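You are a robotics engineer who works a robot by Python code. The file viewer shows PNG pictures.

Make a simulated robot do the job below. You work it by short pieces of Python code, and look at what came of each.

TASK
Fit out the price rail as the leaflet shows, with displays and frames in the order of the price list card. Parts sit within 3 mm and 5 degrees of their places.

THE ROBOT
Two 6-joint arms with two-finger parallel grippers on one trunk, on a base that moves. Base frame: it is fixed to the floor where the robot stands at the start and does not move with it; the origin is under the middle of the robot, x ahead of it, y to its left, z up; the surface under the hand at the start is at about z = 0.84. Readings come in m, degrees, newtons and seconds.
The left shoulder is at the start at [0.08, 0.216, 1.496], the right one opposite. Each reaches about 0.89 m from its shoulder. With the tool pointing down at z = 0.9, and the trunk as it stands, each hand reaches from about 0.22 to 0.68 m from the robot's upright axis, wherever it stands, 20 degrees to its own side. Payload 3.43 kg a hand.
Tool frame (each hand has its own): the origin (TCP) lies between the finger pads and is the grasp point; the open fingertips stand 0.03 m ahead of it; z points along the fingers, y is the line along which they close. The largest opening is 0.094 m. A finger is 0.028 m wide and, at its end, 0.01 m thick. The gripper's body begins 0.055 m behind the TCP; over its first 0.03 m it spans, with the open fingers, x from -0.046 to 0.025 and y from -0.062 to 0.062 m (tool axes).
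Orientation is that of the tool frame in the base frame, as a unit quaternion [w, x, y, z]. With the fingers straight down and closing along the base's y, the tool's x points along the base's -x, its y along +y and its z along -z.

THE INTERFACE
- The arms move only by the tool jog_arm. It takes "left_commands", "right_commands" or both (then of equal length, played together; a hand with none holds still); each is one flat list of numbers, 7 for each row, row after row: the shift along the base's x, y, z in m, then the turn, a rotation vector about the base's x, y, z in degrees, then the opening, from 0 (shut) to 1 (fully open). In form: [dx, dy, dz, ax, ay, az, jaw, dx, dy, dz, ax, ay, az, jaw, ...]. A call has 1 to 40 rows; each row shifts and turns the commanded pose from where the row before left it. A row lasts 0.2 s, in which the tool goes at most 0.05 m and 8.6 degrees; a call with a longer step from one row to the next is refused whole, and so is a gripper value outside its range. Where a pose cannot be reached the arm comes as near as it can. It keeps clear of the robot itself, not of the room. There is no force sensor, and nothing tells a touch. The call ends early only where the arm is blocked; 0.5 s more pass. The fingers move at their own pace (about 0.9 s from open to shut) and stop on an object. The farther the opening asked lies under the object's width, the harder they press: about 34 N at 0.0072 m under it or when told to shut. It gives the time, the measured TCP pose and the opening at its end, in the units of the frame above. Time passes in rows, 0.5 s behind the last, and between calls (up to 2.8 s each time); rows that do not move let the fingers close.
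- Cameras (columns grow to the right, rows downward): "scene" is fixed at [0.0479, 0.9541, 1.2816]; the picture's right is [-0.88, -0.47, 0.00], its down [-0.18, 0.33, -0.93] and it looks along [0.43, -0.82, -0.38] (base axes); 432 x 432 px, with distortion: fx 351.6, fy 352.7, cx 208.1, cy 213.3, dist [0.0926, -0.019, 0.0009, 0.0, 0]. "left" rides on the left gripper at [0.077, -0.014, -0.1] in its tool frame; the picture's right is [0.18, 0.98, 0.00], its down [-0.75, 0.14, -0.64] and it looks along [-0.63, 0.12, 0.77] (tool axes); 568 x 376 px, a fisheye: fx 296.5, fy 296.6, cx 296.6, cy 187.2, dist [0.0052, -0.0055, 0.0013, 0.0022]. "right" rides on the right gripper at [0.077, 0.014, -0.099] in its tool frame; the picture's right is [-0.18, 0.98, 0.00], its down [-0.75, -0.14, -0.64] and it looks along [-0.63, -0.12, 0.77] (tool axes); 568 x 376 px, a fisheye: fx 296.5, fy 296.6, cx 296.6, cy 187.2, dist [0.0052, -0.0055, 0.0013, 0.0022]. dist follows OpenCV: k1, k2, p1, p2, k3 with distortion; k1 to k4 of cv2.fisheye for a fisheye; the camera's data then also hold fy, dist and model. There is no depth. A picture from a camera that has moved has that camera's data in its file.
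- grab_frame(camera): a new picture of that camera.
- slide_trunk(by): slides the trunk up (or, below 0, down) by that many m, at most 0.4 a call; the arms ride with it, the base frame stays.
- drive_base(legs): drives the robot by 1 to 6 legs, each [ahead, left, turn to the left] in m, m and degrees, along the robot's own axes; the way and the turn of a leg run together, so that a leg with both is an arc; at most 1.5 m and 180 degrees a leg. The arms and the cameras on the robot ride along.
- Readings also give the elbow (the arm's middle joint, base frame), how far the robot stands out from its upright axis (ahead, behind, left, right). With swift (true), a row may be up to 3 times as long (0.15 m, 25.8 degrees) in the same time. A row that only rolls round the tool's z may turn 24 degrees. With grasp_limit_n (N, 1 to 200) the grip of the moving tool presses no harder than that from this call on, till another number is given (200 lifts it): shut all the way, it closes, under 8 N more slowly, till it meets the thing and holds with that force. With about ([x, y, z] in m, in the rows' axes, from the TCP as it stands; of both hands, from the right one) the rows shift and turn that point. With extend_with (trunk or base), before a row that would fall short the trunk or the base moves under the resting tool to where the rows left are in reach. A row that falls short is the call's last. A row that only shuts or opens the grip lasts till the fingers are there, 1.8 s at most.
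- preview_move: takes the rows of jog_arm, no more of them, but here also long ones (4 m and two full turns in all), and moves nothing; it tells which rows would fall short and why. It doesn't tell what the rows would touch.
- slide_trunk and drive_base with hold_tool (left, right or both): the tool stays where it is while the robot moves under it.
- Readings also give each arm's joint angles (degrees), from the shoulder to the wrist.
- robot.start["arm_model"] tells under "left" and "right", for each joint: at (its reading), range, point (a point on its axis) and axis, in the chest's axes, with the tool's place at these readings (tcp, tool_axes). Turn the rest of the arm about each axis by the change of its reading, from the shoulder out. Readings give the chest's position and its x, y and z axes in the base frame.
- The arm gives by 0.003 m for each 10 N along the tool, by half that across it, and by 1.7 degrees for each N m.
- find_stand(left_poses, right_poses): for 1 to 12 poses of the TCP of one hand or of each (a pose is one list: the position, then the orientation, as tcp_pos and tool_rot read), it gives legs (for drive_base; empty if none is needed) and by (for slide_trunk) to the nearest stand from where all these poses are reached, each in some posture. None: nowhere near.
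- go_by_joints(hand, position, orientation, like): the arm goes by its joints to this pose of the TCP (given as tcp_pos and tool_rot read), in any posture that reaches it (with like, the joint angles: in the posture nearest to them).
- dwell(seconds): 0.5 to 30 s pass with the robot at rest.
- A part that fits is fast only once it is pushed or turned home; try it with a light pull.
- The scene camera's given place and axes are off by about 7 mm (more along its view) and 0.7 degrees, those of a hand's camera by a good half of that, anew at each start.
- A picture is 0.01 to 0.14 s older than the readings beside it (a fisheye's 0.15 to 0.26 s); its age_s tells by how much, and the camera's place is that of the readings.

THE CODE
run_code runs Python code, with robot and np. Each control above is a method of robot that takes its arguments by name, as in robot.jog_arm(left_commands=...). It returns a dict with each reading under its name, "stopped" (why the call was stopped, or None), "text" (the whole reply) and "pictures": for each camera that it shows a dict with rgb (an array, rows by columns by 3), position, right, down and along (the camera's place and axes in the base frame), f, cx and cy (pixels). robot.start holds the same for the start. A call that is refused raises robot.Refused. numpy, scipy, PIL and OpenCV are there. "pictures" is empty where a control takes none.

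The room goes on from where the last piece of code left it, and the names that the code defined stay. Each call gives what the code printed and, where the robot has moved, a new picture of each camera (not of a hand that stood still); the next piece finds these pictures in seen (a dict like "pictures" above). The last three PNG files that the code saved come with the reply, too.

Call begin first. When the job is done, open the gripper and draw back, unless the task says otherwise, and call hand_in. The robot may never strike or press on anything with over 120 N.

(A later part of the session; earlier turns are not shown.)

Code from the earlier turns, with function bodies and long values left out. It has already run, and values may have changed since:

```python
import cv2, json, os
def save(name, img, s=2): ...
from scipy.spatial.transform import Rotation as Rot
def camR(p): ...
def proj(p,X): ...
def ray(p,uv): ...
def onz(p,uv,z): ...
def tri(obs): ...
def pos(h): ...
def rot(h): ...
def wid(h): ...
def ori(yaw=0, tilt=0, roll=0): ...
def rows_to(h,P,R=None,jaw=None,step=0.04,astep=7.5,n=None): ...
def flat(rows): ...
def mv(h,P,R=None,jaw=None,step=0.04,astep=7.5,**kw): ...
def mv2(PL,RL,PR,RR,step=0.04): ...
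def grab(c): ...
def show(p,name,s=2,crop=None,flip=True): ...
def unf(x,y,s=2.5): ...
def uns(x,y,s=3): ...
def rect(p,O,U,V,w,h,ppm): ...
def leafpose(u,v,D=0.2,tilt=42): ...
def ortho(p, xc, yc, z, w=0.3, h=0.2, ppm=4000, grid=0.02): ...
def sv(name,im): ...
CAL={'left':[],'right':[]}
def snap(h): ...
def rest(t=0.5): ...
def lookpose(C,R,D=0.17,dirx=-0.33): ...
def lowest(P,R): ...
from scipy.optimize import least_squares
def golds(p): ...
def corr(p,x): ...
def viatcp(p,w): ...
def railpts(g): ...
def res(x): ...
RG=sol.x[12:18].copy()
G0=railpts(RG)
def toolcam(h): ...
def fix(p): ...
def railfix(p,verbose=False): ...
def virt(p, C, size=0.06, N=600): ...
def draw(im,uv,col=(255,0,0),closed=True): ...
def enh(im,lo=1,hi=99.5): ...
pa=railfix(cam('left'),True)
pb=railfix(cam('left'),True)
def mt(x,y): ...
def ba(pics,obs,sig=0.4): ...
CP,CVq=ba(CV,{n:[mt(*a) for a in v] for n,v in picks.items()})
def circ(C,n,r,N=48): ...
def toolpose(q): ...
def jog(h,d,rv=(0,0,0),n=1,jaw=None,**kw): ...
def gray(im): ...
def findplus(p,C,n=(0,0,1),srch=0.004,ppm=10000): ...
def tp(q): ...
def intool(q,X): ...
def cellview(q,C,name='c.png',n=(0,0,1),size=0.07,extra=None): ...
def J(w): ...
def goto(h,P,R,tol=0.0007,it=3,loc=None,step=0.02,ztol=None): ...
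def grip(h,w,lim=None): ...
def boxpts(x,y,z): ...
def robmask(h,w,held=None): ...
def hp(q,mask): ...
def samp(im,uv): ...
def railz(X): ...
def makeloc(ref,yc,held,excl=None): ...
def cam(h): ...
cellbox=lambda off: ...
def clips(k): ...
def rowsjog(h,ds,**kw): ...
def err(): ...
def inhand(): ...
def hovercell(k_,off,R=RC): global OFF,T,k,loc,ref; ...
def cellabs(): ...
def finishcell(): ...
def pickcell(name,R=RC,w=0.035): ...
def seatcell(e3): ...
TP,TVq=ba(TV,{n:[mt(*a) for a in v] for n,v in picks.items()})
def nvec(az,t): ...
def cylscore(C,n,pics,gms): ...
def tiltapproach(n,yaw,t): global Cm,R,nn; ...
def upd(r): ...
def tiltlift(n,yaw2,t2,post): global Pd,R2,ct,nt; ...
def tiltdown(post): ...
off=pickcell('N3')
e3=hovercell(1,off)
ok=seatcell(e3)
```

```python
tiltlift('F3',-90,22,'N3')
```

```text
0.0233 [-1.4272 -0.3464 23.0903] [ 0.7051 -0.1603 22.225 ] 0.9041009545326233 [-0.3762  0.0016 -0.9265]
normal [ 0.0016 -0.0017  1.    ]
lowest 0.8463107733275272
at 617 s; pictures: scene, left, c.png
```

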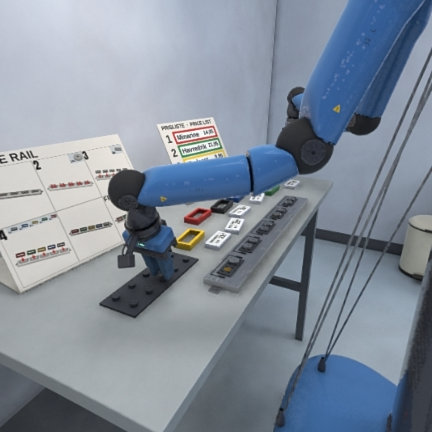

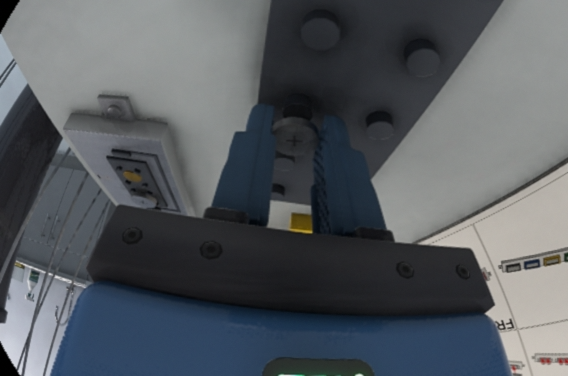

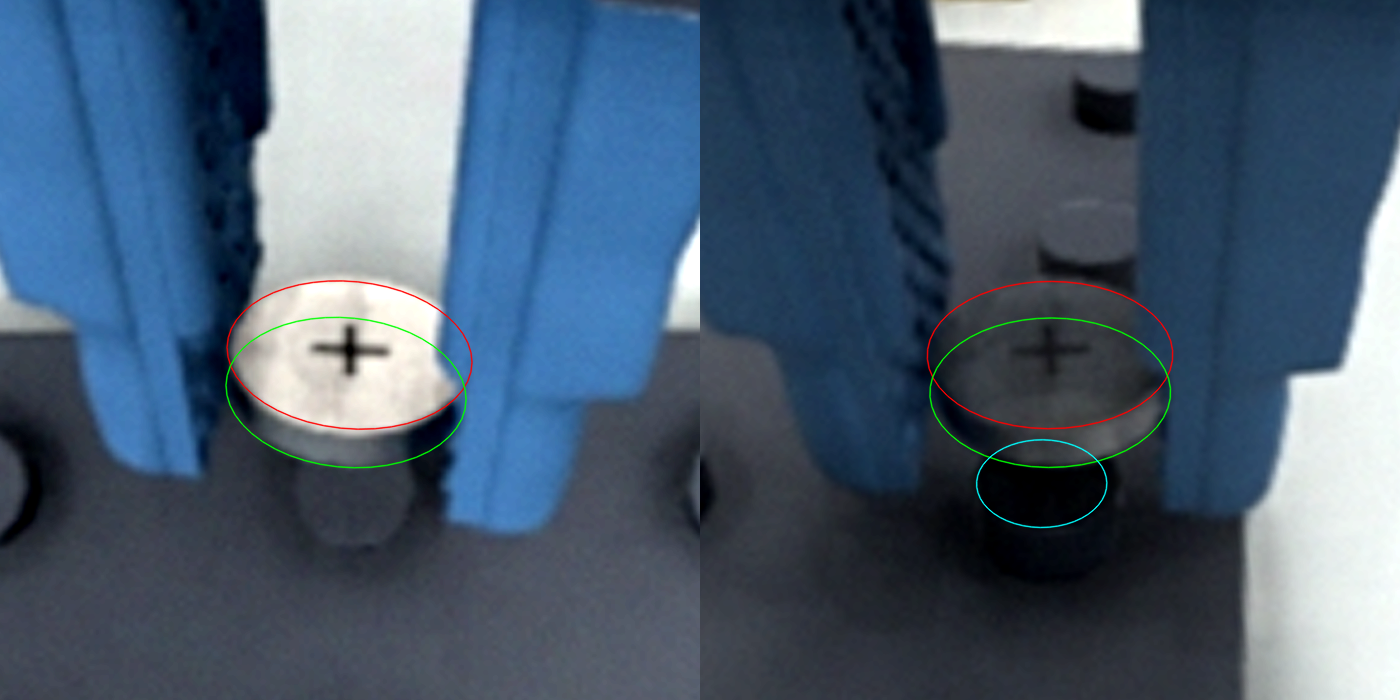

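```python
Pd[2]+=0.0008
tiltdown('N3')
off=pickcell('N3'); e3=hovercell(0,off); ok=seatcell(e3); print(ok)
if ok:
    mv('left',[0.36,0.21,0.94],ori(0),jaw=1.0); rest(0.6); qa=cam('left')
    mv('left',[0.36,0.03,0.94],ori(0)); rest(0.6); qb=cam('left')
    mv('left',[0.40,0.22,0.96],ori(0))
    mv('right',[0.36,-0.16,0.94],ori(0)); rest(0.6); qc=cam('right')
    for kk,qq in zip(range(10),[qa]*4+[qb]*2+[qc]*4):
        C5,v=findplus(qq,G0[kk]+[0,0,0.0052]); print(kk,np.round((C5-G0[kk])*1000,2),round(v,2))
    sv('o.png',np.vstack([enh(ortho(qq,0.337,yc,0.862,0.3,0.085,4500,0)) for qq,yc in ((qa,0.22),(qb,0.03),(qc,-0.16))]))
```

```text
down [ 1.3642 -0.1477  2.6278]
[ 1.3   -2.3   -0.022] 0.8770110607147217
N3 found [ 1.4 -1.6  0. ] 0.92
held 0.0229 [-1.6004  0.0932 27.2453] 0.9
golds [0] inhand [-1.6   0.09 27.25]
err [ 0.43 -1.12  6.86] [ 0.79 -0.17  5.22] [0.08 0.02 4.14]
seat [-0.35 -0.02 -0.18] [-1.6   0.19 27.25] [-0.3  0.1]
push [-0.01 -0.32 -0.46] [-1.6   0.09 27.25] [-0.1 -0.1]
cell 0 [ 0.  -0.2  5.2] 0.88
True
0 [-0.2  0.1  5.2] 0.83
1 [-0.2  0.1  5.2] 0.89
2 [-0.3 -0.1  5.2] 0.9
3 [-0.2 -0.1  5.2] 0.84
4 [-0.4 -0.2  5.2] 0.92
5 [-0.3 -0.2  5.2] 0.91
6 [0.7 0.1 5.2] 0.93
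7 [0.7 0.1 5.2] 0.94
8 [ 0.8 -0.1  5.2] 0.91
9 [ 0.8 -0.1  5.2] 0.88
at 659 s; pictures: scene, right, left, c.png, o.png
```

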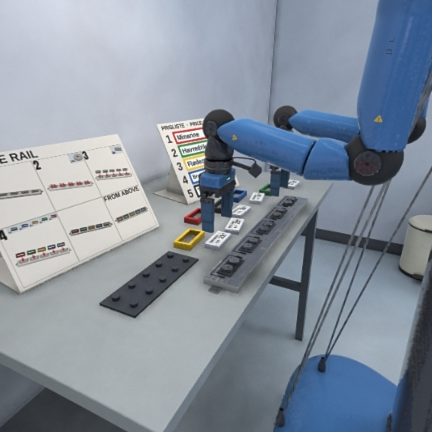

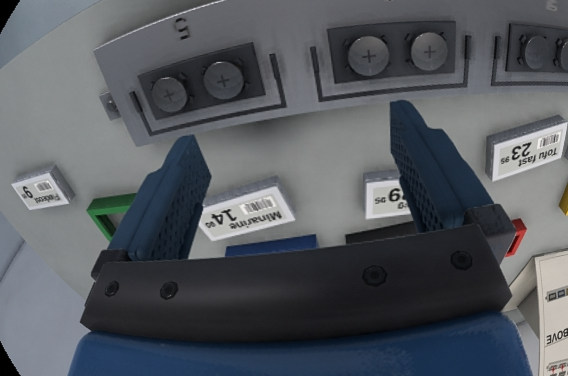

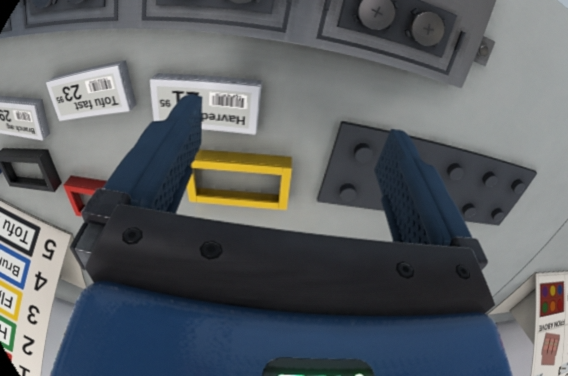

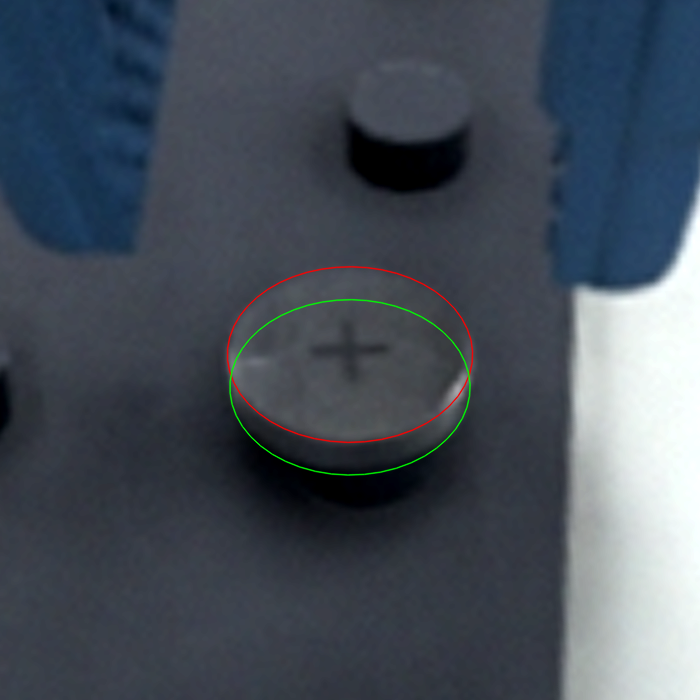

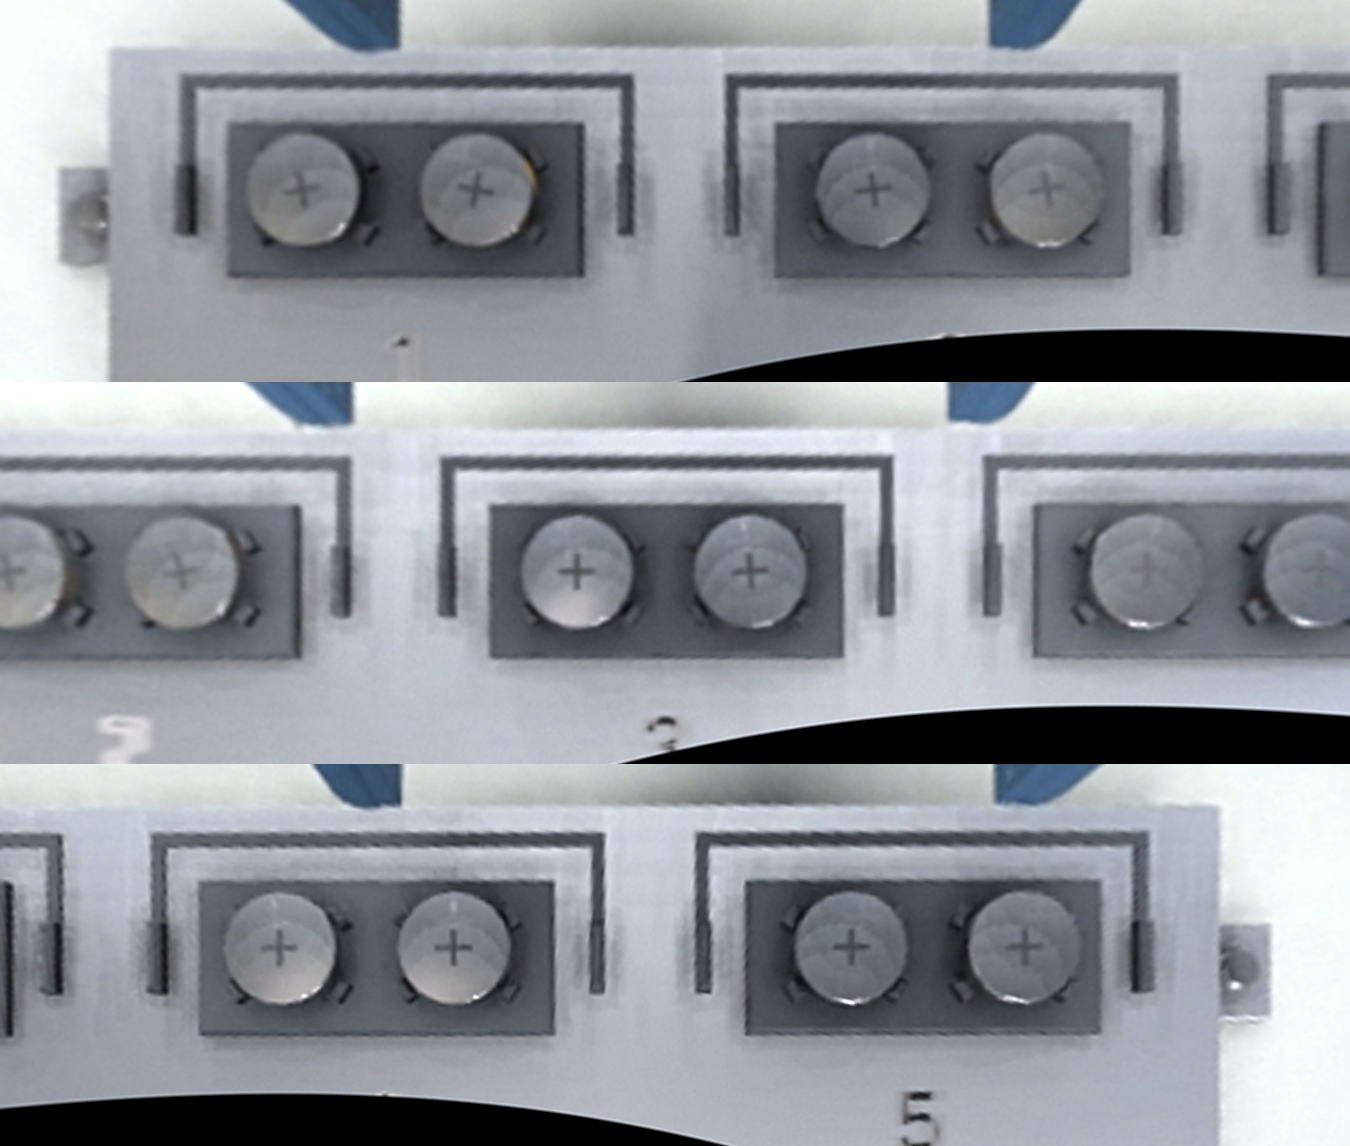

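```python
DV=[]
def view(h,P,R):
    mv(h,P,R); rest(0.6); q=cam(h); DV.append(q); return q
mv('right',[0.44,-0.38,0.97],ori(0,-5))
view('left',[0.50,0.15,0.97],ori(0,-8)); view('left',[0.53,0.02,0.98],ori(0,-8))
view('left',[0.47,0.20,0.925],ori(-35,30))
mv('left',[0.42,0.33,0.97],ori(-30))
view('right',[0.44,-0.38,0.97],ori(0,-5)); view('right',[0.52,-0.2,0.98],ori(0,-8)); view('right',[0.52,-0.06,0.98],ori(0,-8))
sv('o.png',np.vstack([ortho(DV[i],xc,yc,0.855,0.3,0.2,4000) for i,xc,yc in ((0,0.48,0.14),(1,0.51,0.02))]))
sv('o2.png',np.vstack([ortho(DV[i],xc,yc,0.855,0.3,0.2,4000) for i,xc,yc in ((3,0.42,-0.37),(4,0.49,-0.19))]))
show(DV[2],'l.png',2.5)
```

```text
at 674 s; pictures: scene, right, left, o.png, o2.png, l.png
```

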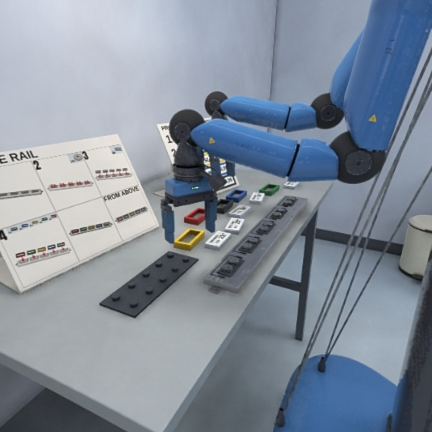

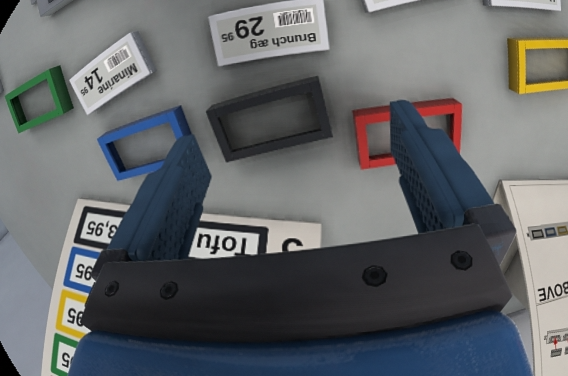

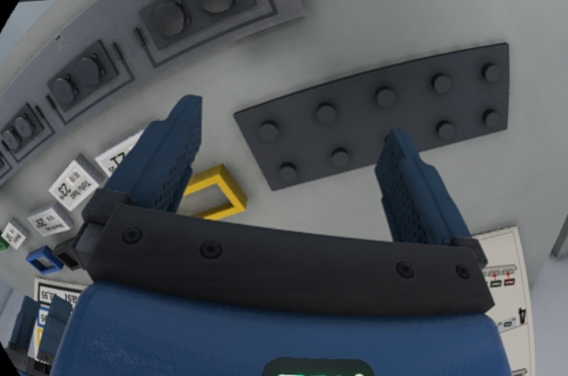

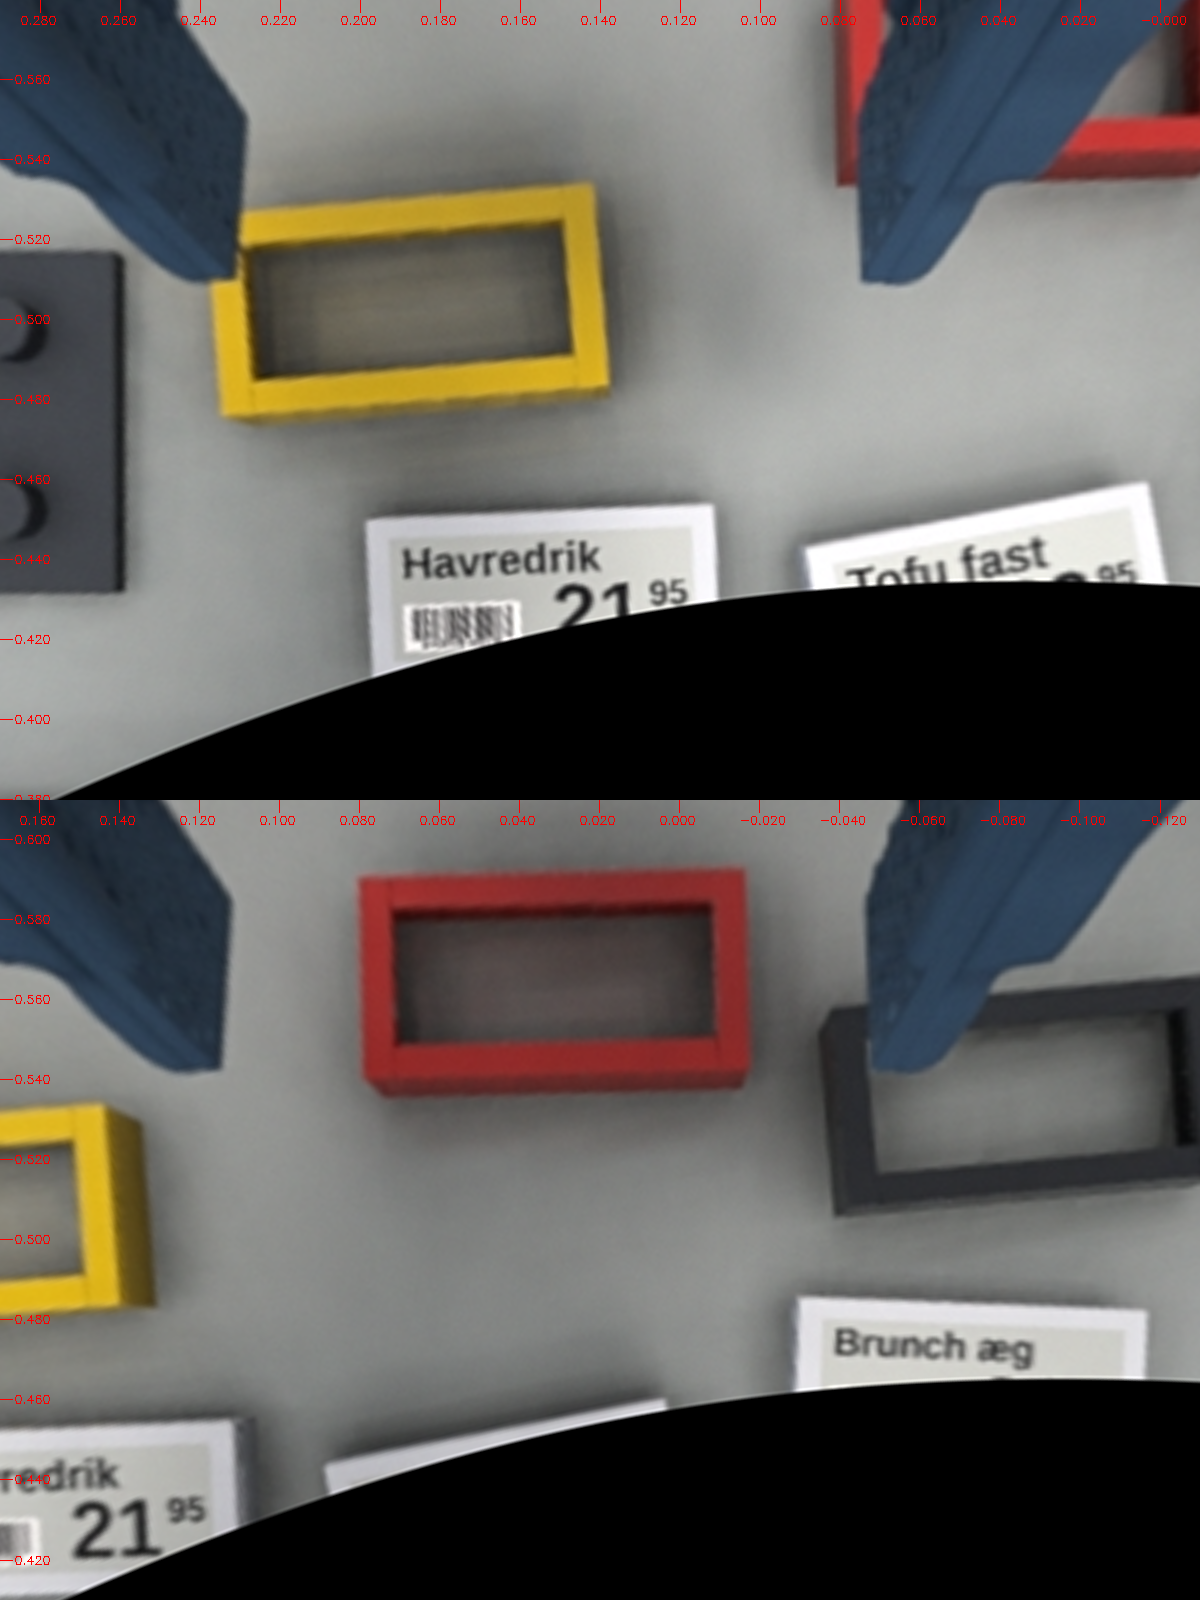

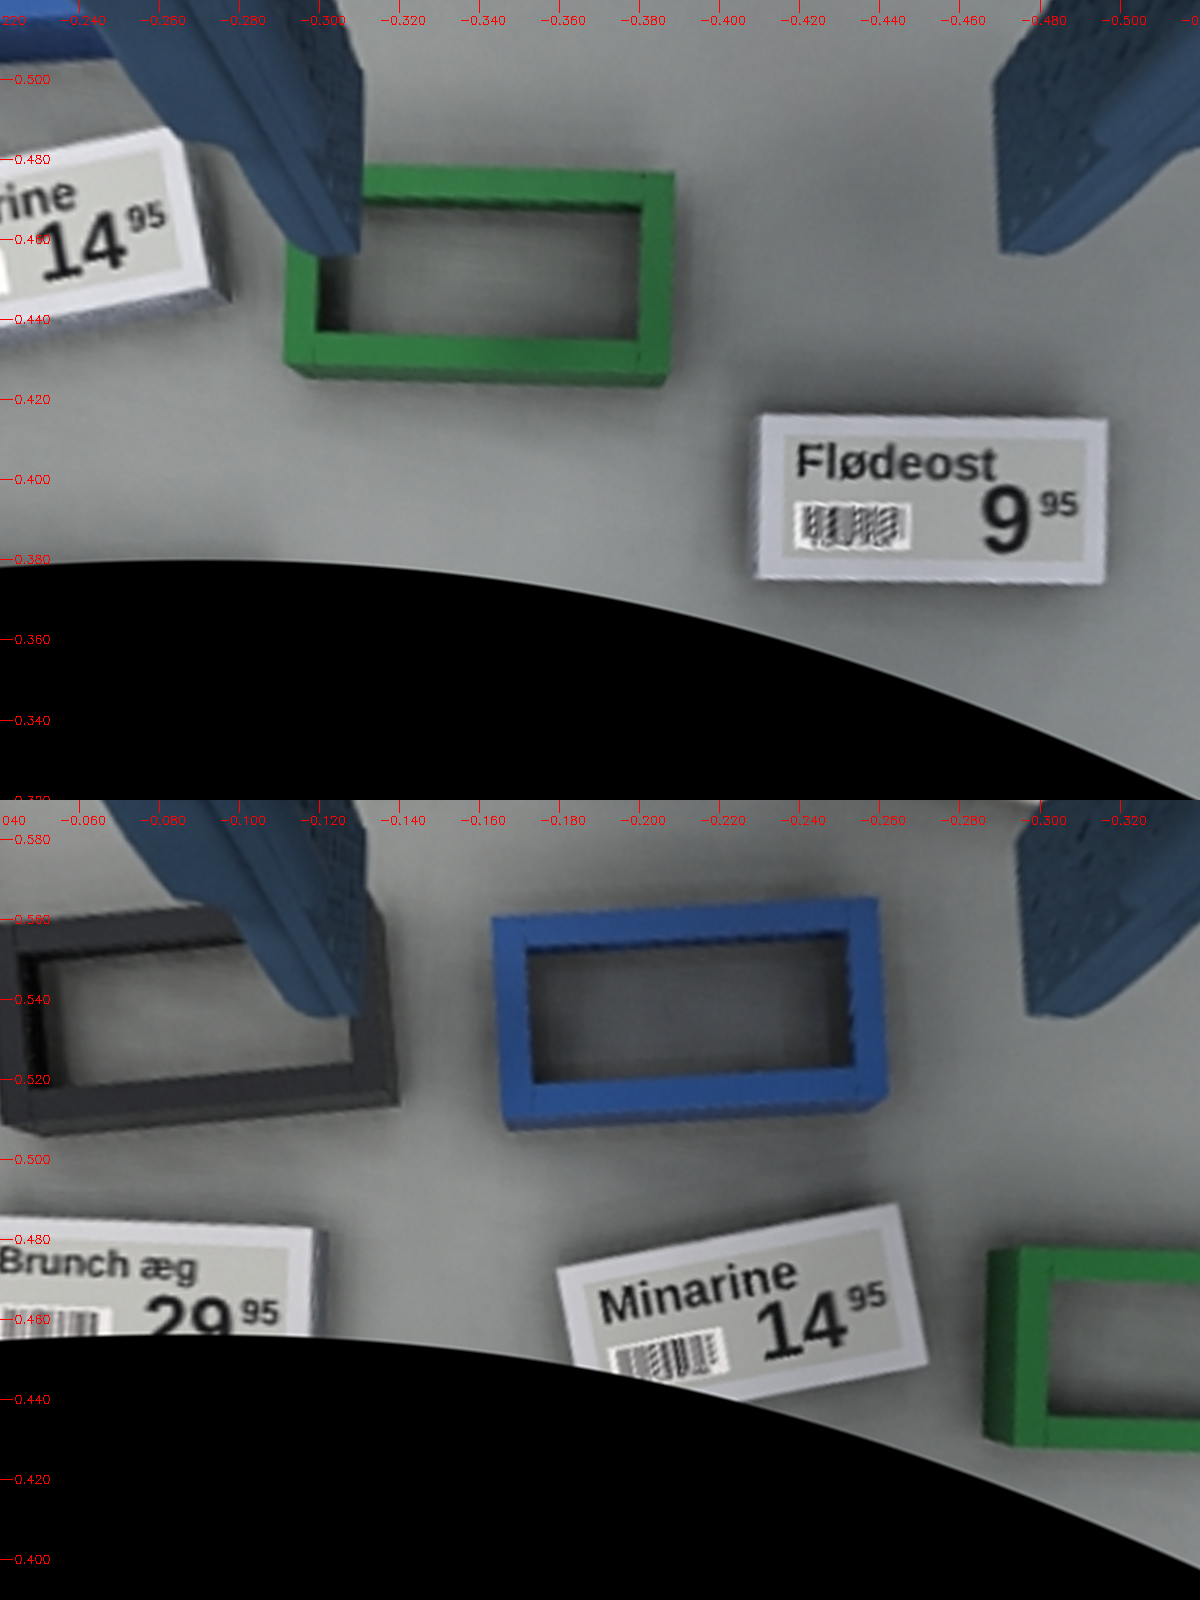

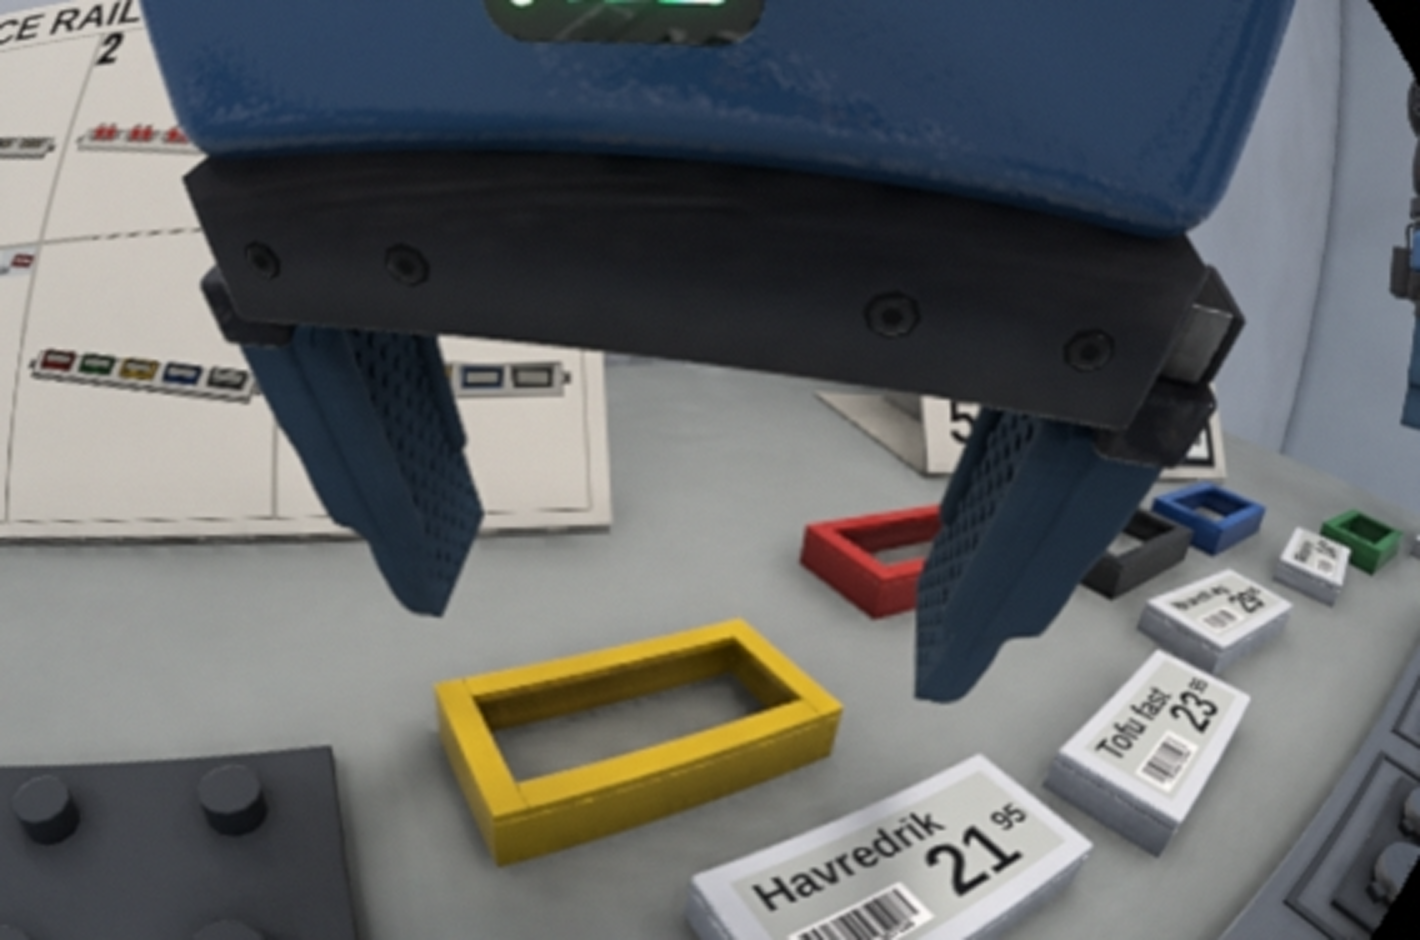

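```python
def boxedges(C,Rb,L,W,H,win=None,bottom=True):
    # box axes: x across (W), y along (L), z up; C = centre of top face
    c=np.array([[W/2,L/2,0],[W/2,-L/2,0],[-W/2,-L/2,0],[-W/2,L/2,0]]); nr=np.array([[1,0,0],[0,-1,0],[-1,0,0],[0,1,0.]])
    E=[(c[i],c[(i+1)%4],None) for i in range(4)]
    if bottom: E+=[(c[i]-[0,0,H],c[(i+1)%4]-[0,0,H],nr[i]) for i in range(4)]
    if win:
        d=c*[win[1]/W,win[0]/L,1]; E+=[(d[i],d[(i+1)%4],None) for i in range(4)]
    return [(C+Rb.apply(a),C+Rb.apply(b),None if n is None else Rb.apply(n)) for a,b,n in E]
def edgeobs(p,E,mask,rng=4):
    if 'sm' not in p: p['sm']=cv2.GaussianBlur(np.sqrt(p['rgb'].astype(np.float32)),(0,0),0.6)
    out=[]
    for j,(a,b,n) in enumerate(E):
        if n is not None:
            v=p['position']-(a+b)/2
            if n@v/np.linalg.norm(v)<0.25: continue
        N=max(6,int(np.linalg.norm(b-a)/0.003)); t=np.linspace(0.08,0.92,N); X=a+np.outer(t,b-a)
        uv=proj(p,X); d=proj(p,X+(b-a)*0.01)-uv; d/=np.linalg.norm(d,axis=1)[:,None]; nn_=np.c_[-d[:,1],d[:,0]]
        s=np.arange(-rng-1,rng+1.01,0.25)
        for ti,u,m,dd in zip(t,uv,nn_,d):
            pts=u+np.outer(s,m)
            if pts.min()<2 or pts[:,0].max()>565 or pts[:,1].max()>373 or samp(mask,pts).max()>0: continue
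            pr=np.stack([sum(samp(p['sm'][...,c],pts+o*dd) for o in (-1.5,0,1.5)) for c in range(3)],1)
            g=np.linalg.norm(pr[4:]-pr[:-4],axis=1); ss=s[2:-2]; gw=g*np.exp(-ss**2/(2*(rng*0.7)**2))
            pk=[i for i in range(1,len(g)-1) if g[i]>=g[i-1] and g[i]>g[i+1]]
            if not pk: continue
            i=max(pk,key=lambda i:gw[i])
            if g[i]<0.8: continue
            lo=max(0,i-3); hi=min(len(g),i+4); w=np.maximum(g[lo:hi]-0.7*g[i],0)
            out.append((j,ti,u+m*(w@ss[lo:hi])/w.sum(),m))
    return out
def fitedges(pics,masks,model,x0,prior=None,rngs=(6,3,2.5)):
    x=np.array(x0,float)
    for rng in rngs:
        E=model(x); ob=[edgeobs(p,E,m.astype(np.float32),rng) for p,m in zip(pics,masks)]
        ob=[(p,np.array([o[0] for o in oo]),np.array([o[1] for o in oo]),np.array([o[2] for o in oo]),np.array([o[3] for o in oo])) for p,oo in zip(pics,ob) if len(oo)]
        def f(x):
            E=model(x); A=np.array([e[0] for e in E]); B=np.array([e[1] for e in E])
            r=[((proj(p,A[j]+t[:,None]*(B[j]-A[j]))-u)*m).sum(1)/0.5 for p,j,t,u,m in ob]
            if prior is not None: r.append((x-np.array(x0))/np.array(prior)*3)
            return np.concatenate(r)
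        s=least_squares(f,x,loss='soft_l1',x_scale=1e-3); x=s.x
    n=sum(len(o[1]) for o in ob)
    return x,np.median(np.abs(s.fun[:n]))*0.5,n
def Rz(a): return Rot.from_euler('z',a)
def boxview(p,E,C,size=0.13,N=650):
    im,to,_=virt(p,C,size,N)
    for a,b,n in E:
        if n is not None and n@(p['position']-a)<0: continue
        draw(im,to(np.array([a,b])),(255,0,255),False)
    return im
def mk(p): return robmask(p['h'],p.get('w',0.094))
CALq=[railfix(fix(p)) for p in CAL['left']]
pics=[DV[0],DV[1],DV[2],CALq[0],CALq[1],CALq[2],CALq[5],CALq[8],pa,TVq[3]]
md=lambda x:boxedges(np.array([x[0],x[1],x[3]]),Rz(x[2]),x[4],x[5],x[6])
xd,e,n=fitedges(pics,[mk(p) for p in pics],md,[0.4305,0.1545,np.radians(2.7),0.854,0.086,0.040,0.012]); print(xd,e,n)
pics2=[DV[0],DV[1],DV[2],CALq[1],CALq[3],CALq[9],TVq[0],TVq[1],TVq[2],CVq[4]]
mf=lambda x:boxedges(np.array([x[0],x[1],x[3]]),Rz(x[2]),x[4],x[5],x[6],(x[7],x[8]))
xf,e,n=fitedges(pics2,[mk(p) for p in pics2],mf,[0.5045,0.1875,np.radians(4.5),0.857,0.095,0.049,0.015,0.079,0.033]); print(xf,e,n)
sv('m.png',np.vstack([np.hstack([boxview(p,md(xd),np.r_[xd[:2],0.85],N=550) for p in (CALq[1],pa,CALq[2])]),np.hstack([boxview(p,mf(xf),np.r_[xf[:2],0.85],N=550) for p in (DV[2],TVq[1],CALq[9])])]))
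```

```text
[0.432  0.1548 0.042  0.8536 0.088  0.0416 0.0139] 0.22569693610492142 606
[0.5048 0.188  0.0792 0.8574 0.096  0.0499 0.0175 0.0795 0.0334] 0.31707739437497834 1569
at 674 s; pictures: m.png
```

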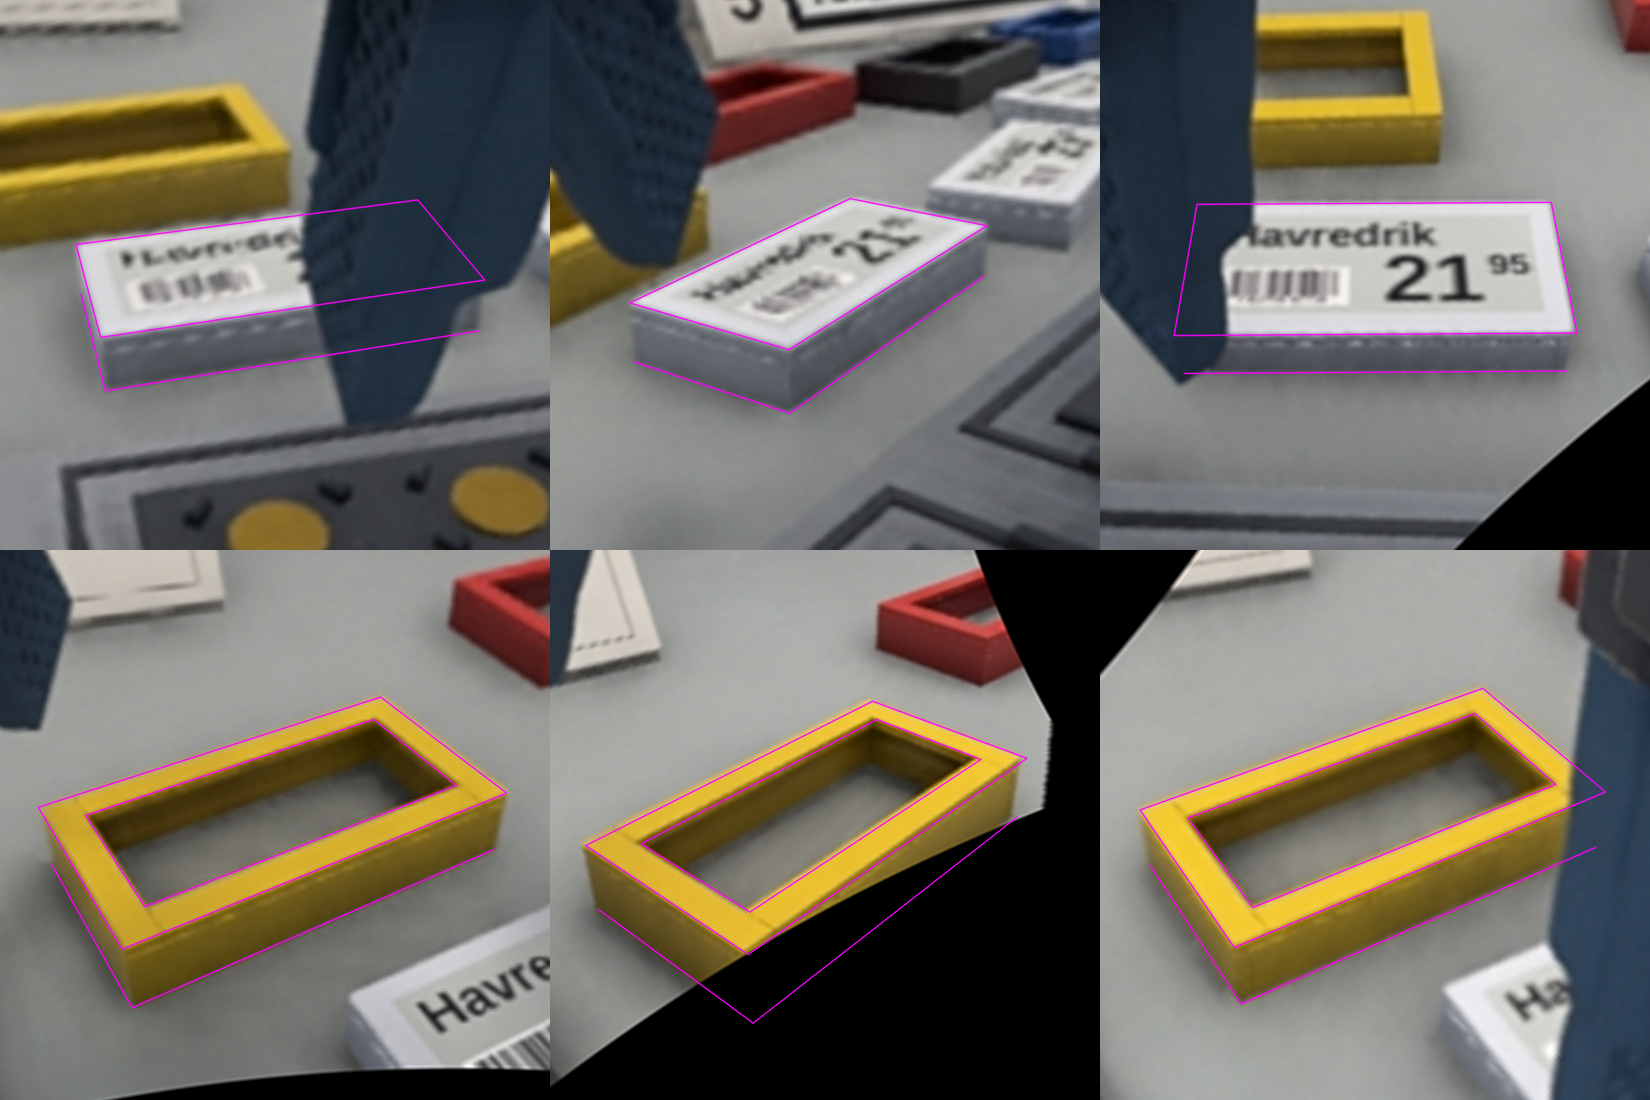

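```python
DIM={'d':(0.088,0.0416,0.0138,None,0.8536),'f':(0.096,0.0499,0.0175,(0.0795,0.0334),0.8574)}
OBJ={'Havredrik':('d',0.432,0.1548,2.4),'Tofu':('d',0.4315,0.043,10.5),'Brunch':('d',0.464,-0.0735,-2.3),'Minarine':('d',0.461,-0.226,11),'Flodeost':('d',0.395,-0.453,-0.8),
'yellow':('f',0.5048,0.188,4.5),'red':('f',0.5665,0.031,1.2),'black':('f',0.538,-0.086,4.6),'blue':('f',0.538,-0.2125,3),'green':('f',0.453,-0.34,-1.5)}
def omodel(kind):
    L,W,H,win,zt=DIM[kind]
    return lambda x:boxedges(np.array([x[0],x[1],zt]),Rz(x[2]),L,W,H,win)
allp=DV+[qa,qb,qc]+[fix(p) for p in CAL['right'][:3]]
ims=[]
for n,(kind,x,y,a) in list(OBJ.items()):
    pp=sorted(allp,key=lambda p:abs(p['position'][1]-y))[:5]
    xx,e,cnt=fitedges(pp,[mk(p) for p in pp],omodel(kind),[x,y,np.radians(a)])
    OBJ[n]=(kind,xx[0],xx[1],np.degrees(xx[2])); print(n,np.round(OBJ[n][1:],4),round(e,2),cnt)
    ims.append(boxview(pp[0],omodel(kind)(xx),np.r_[xx[:2],0.85],N=360))
sv('m.png',np.vstack([np.hstack(ims[:5]),np.hstack(ims[5:])]))
pics=CALq+[pa,pb]
for yc in (0.2822,0.1573):
    xp,e,n=fitedges(pics,[mk(p) for p in pics],md,[0.3368,yc,0,0.859,0.079,0.033,0.002],rngs=(2,1.5,1.5)); print('pad',xp,e,n)
mr=lambda x:boxedges(np.array([x[0],x[1],x[3]]),Rz(x[2]),x[4],x[5],x[6],bottom=False)
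pics=CALq+[railfix(fix(p)) for p in CAL['right']]+[pa,pb]
xp,e,n=fitedges(pics,[mk(p) for p in pics],mr,[0.331,0.0325,0.001,0.857,0.63,0.08,0.017]); print('rail',xp,e,n)
```

```text
Havredrik [0.4319 0.1546 2.5562] 0.23 238
Tofu [ 0.431   0.042  10.9086] 0.14 219
Brunch [ 0.4643 -0.0733 -2.1004] 0.6 182
Minarine [ 0.4609 -0.226  11.045 ] 0.22 324
Flodeost [ 0.3954 -0.4541 -0.8193] 0.1 295
yellow [0.5045 0.1877 4.6894] 0.26 533
red [0.5657 0.0312 1.5843] 0.27 274
black [ 0.5373 -0.0872  5.7656] 0.75 415
blue [ 0.5374 -0.2123  3.3087] 0.46 430
green [ 0.4522 -0.3405 -1.5813] 0.21 426
pad [ 0.3368  0.2822 -0.001   0.8578  0.0809  0.0348 -0.0013] 0.31655312232210425 928
pad [ 0.337   0.1574  0.0024  0.8576  0.0813  0.0348 -0.0002] 0.3995571801589143 938
rail [0.3311 0.0324 0.0013 0.8546 0.6392 0.0836 0.017 ] 0.2233179381416695 3229
at 674 s; pictures: m.png
```

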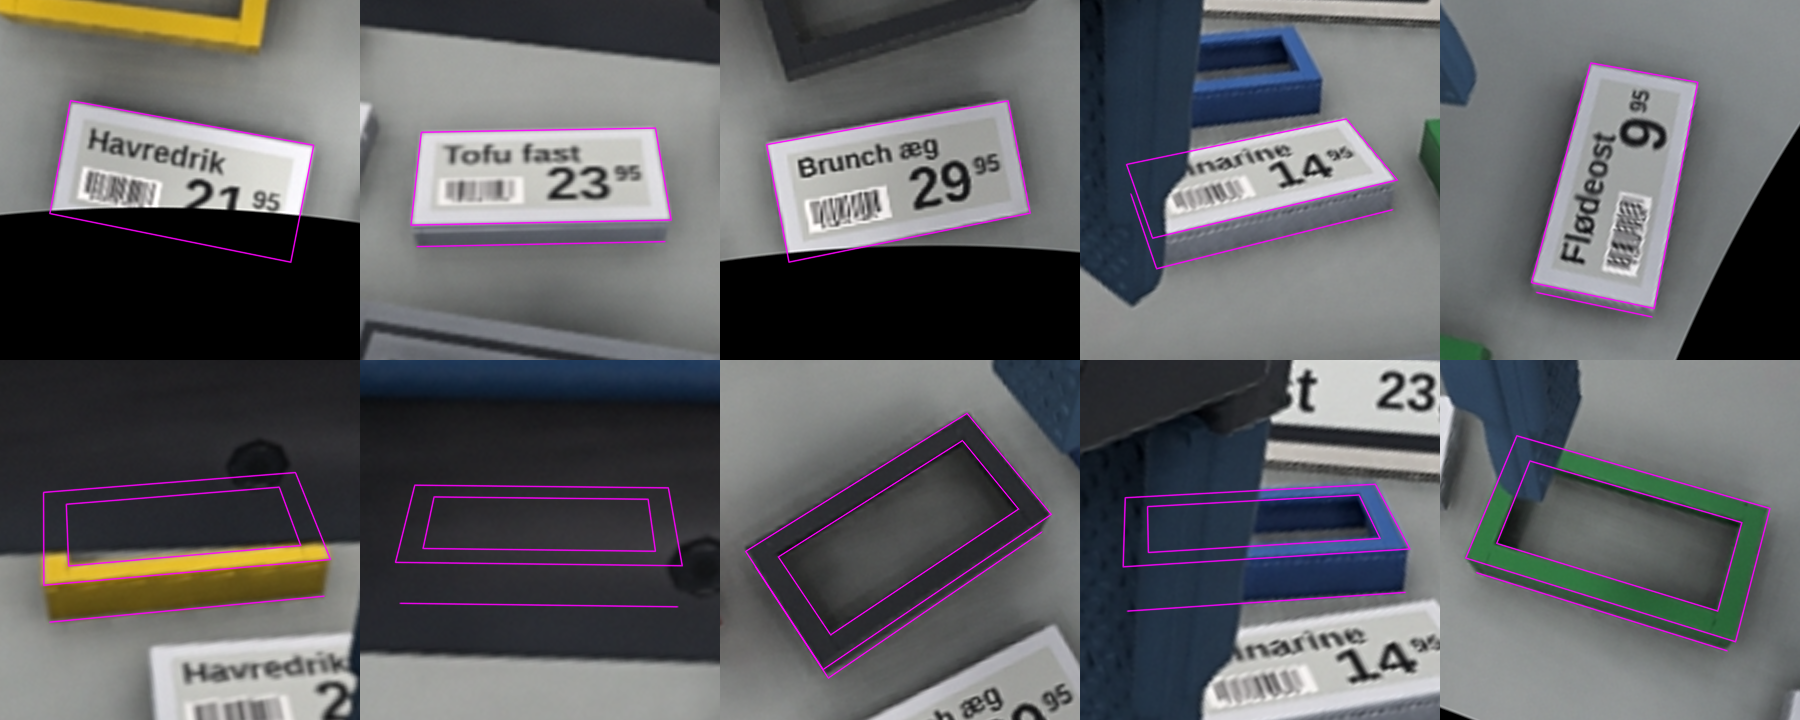

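```python
PSI={'left':-90,'right':90}
BAY={b:(G0[2*b-2]+G0[2*b-1])/2 for b in range(1,6)}
PLUS=G0+[0.0001,-0.00005,0.0055]
ZR=0.856
def railz(X):
    yb=(X[:,1]-RG[1]+0.0625)%0.125-0.0625
    return np.where((abs(X[:,0]-0.3368)<0.0185)&(abs(yb)<0.041),0.858,0.8563)
def plusfix(q):
    o=[]; m=mk(q)
    for k_ in range(10):
        uv=proj(q,PLUS[k_])[0]
        if np.linalg.norm(q['position']-PLUS[k_])>0.28 or not(30<uv[0]<540 and 12<uv[1]<215): continue
        if samp(m.astype(np.float32),proj(q,circ(PLUS[k_],[0,0,1],0.006))).max()>0: continue
        C5,v=findplus(q,PLUS[k_])
        if v>0.75: o.append((k_,proj(q,C5)[0]))
    def f(x):
        r=corr(q,x); return np.r_[np.concatenate([(proj(r,PLUS[k_])[0]-uv)/0.25 for k_,uv in o]),x[:3]/0.00045,x[3:]/np.radians(0.06)]
    s=least_squares(f,np.zeros(6),x_scale=1e-3); r=corr(q,s.x); print('plusfix',[a for a,b in o],(r['position']-q['position'])*1000)
    return r
def turnto(h,P,yaw):
    cur=np.degrees(np.arctan2(*(-rot(h).apply([1,0,0]))[[1,0]]))
    if abs(yaw-cur)>150: mv(h,(pos(h)+P)/2,ori((yaw+cur)/2))
    mv(h,P,ori(yaw),step=0.035)
REF={}
def bayref(h,b):
    jog(h,(0,0,max(0,0.935-pos(h)[2])),n=3,jaw=1.0)
    turnto(h,np.r_[BAY[b][:2],0.935],PSI[h]); mv(h,np.r_[BAY[b][:2],0.912],step=0.015); rest(0.6)
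    REF[b]=plusfix(cam(h)); mv(h,np.r_[BAY[b][:2],0.935])
def handmodel(q,kind):
    L,W,H,win,zt=DIM[kind]; P,Rn=toolpose(q)
    B0=Rot.from_matrix(np.array([[0,1,0],[1,0,0],[0,0,-1.]]))
    return lambda x:boxedges(P+Rn.apply(x[:3]),Rn*Rot.from_rotvec(x[3:6])*B0,L,W,H,win)
def handfit(h,kind,x0,q=None):
    q=q or cam(h)
    x,e,n=fitedges([q],[robmask(h,q['w'])],handmodel(q,kind),x0,prior=[0.003,0.001,0.0007,0.01,0.01,0.01],rngs=(4,2.5,2))
    print('in hand',np.round(x[:3]*1000,2),np.round(np.degrees(x[3:]),2),round(e,2),n,'w',q['w']); return x,q
def pickbox(h,n,lim=30):
    kind,x,y,a=OBJ[n]; L,W,H,win,zt=DIM[kind]; R=ori(PSI[h]+a)
    jog(h,(0,0,max(0,0.935-pos(h)[2])),n=3,jaw=J(W+0.011))
    turnto(h,np.array([x,y,0.935]),PSI[h]+a); mv(h,[x,y,zt+0.042],R,step=0.015); rest(0.6)
    q=cam(h); xx,e,cnt=fitedges([q],[mk(q)],omodel(kind),[x,y,np.radians(a)],rngs=(4,3,2))
    print(n,'seen',np.round((xx[:2]-[x,y])*1000,2),round(np.degrees(xx[2])-a,2),round(e,2),cnt)
    assert np.abs(xx[:2]-[x,y]).max()<0.003
    x,y=(xx[:2]+[x,y])/2; a=(a+np.degrees(xx[2]))/2; R=ori(PSI[h]+a)
    goto(h,[x,y,zt+0.042],R,tol=0.0012,it=2)
    q=goto(h,[x,y,0.8745],R,tol=0.001,it=3,step=0.007); c0=intool(q,[x,y,zt])
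    grip(h,0,10); grip(h,0,lim); rest(0.5); q=cam(h); c0=(c0+intool(q,[x,y,zt]))/2; c0[1]=0
    jog(h,(0,0,0.06),n=5); rest(0.5)
    xh,q=handfit(h,kind,np.r_[c0,0,0,0]); print('expected',c0*1000)
    P,Rn=toolpose(q); sv('c.png',boxview(q,handmodel(q,kind)(xh),P+Rn.apply(xh[:3]+[0.01,0,0]),0.11,900))
    return xh
mv('right',[0.42,-0.28,0.96],ori(45))
bayref('left',2)
xh=pickbox('left','Havredrik')
```

```text
plusfix [2, 3] [-0.1163 -0.1411  0.1146]
Havredrik seen [ 0.81 -0.45] -0.14 0.19 84
in hand [ 0.06 -0.19 21.26] [ 0.05 -0.01  0.5 ] 0.21 24 w 0.0412
expected [-0.6621  0.     20.3806]
at 695 s; pictures: scene, right, left, c.png
```

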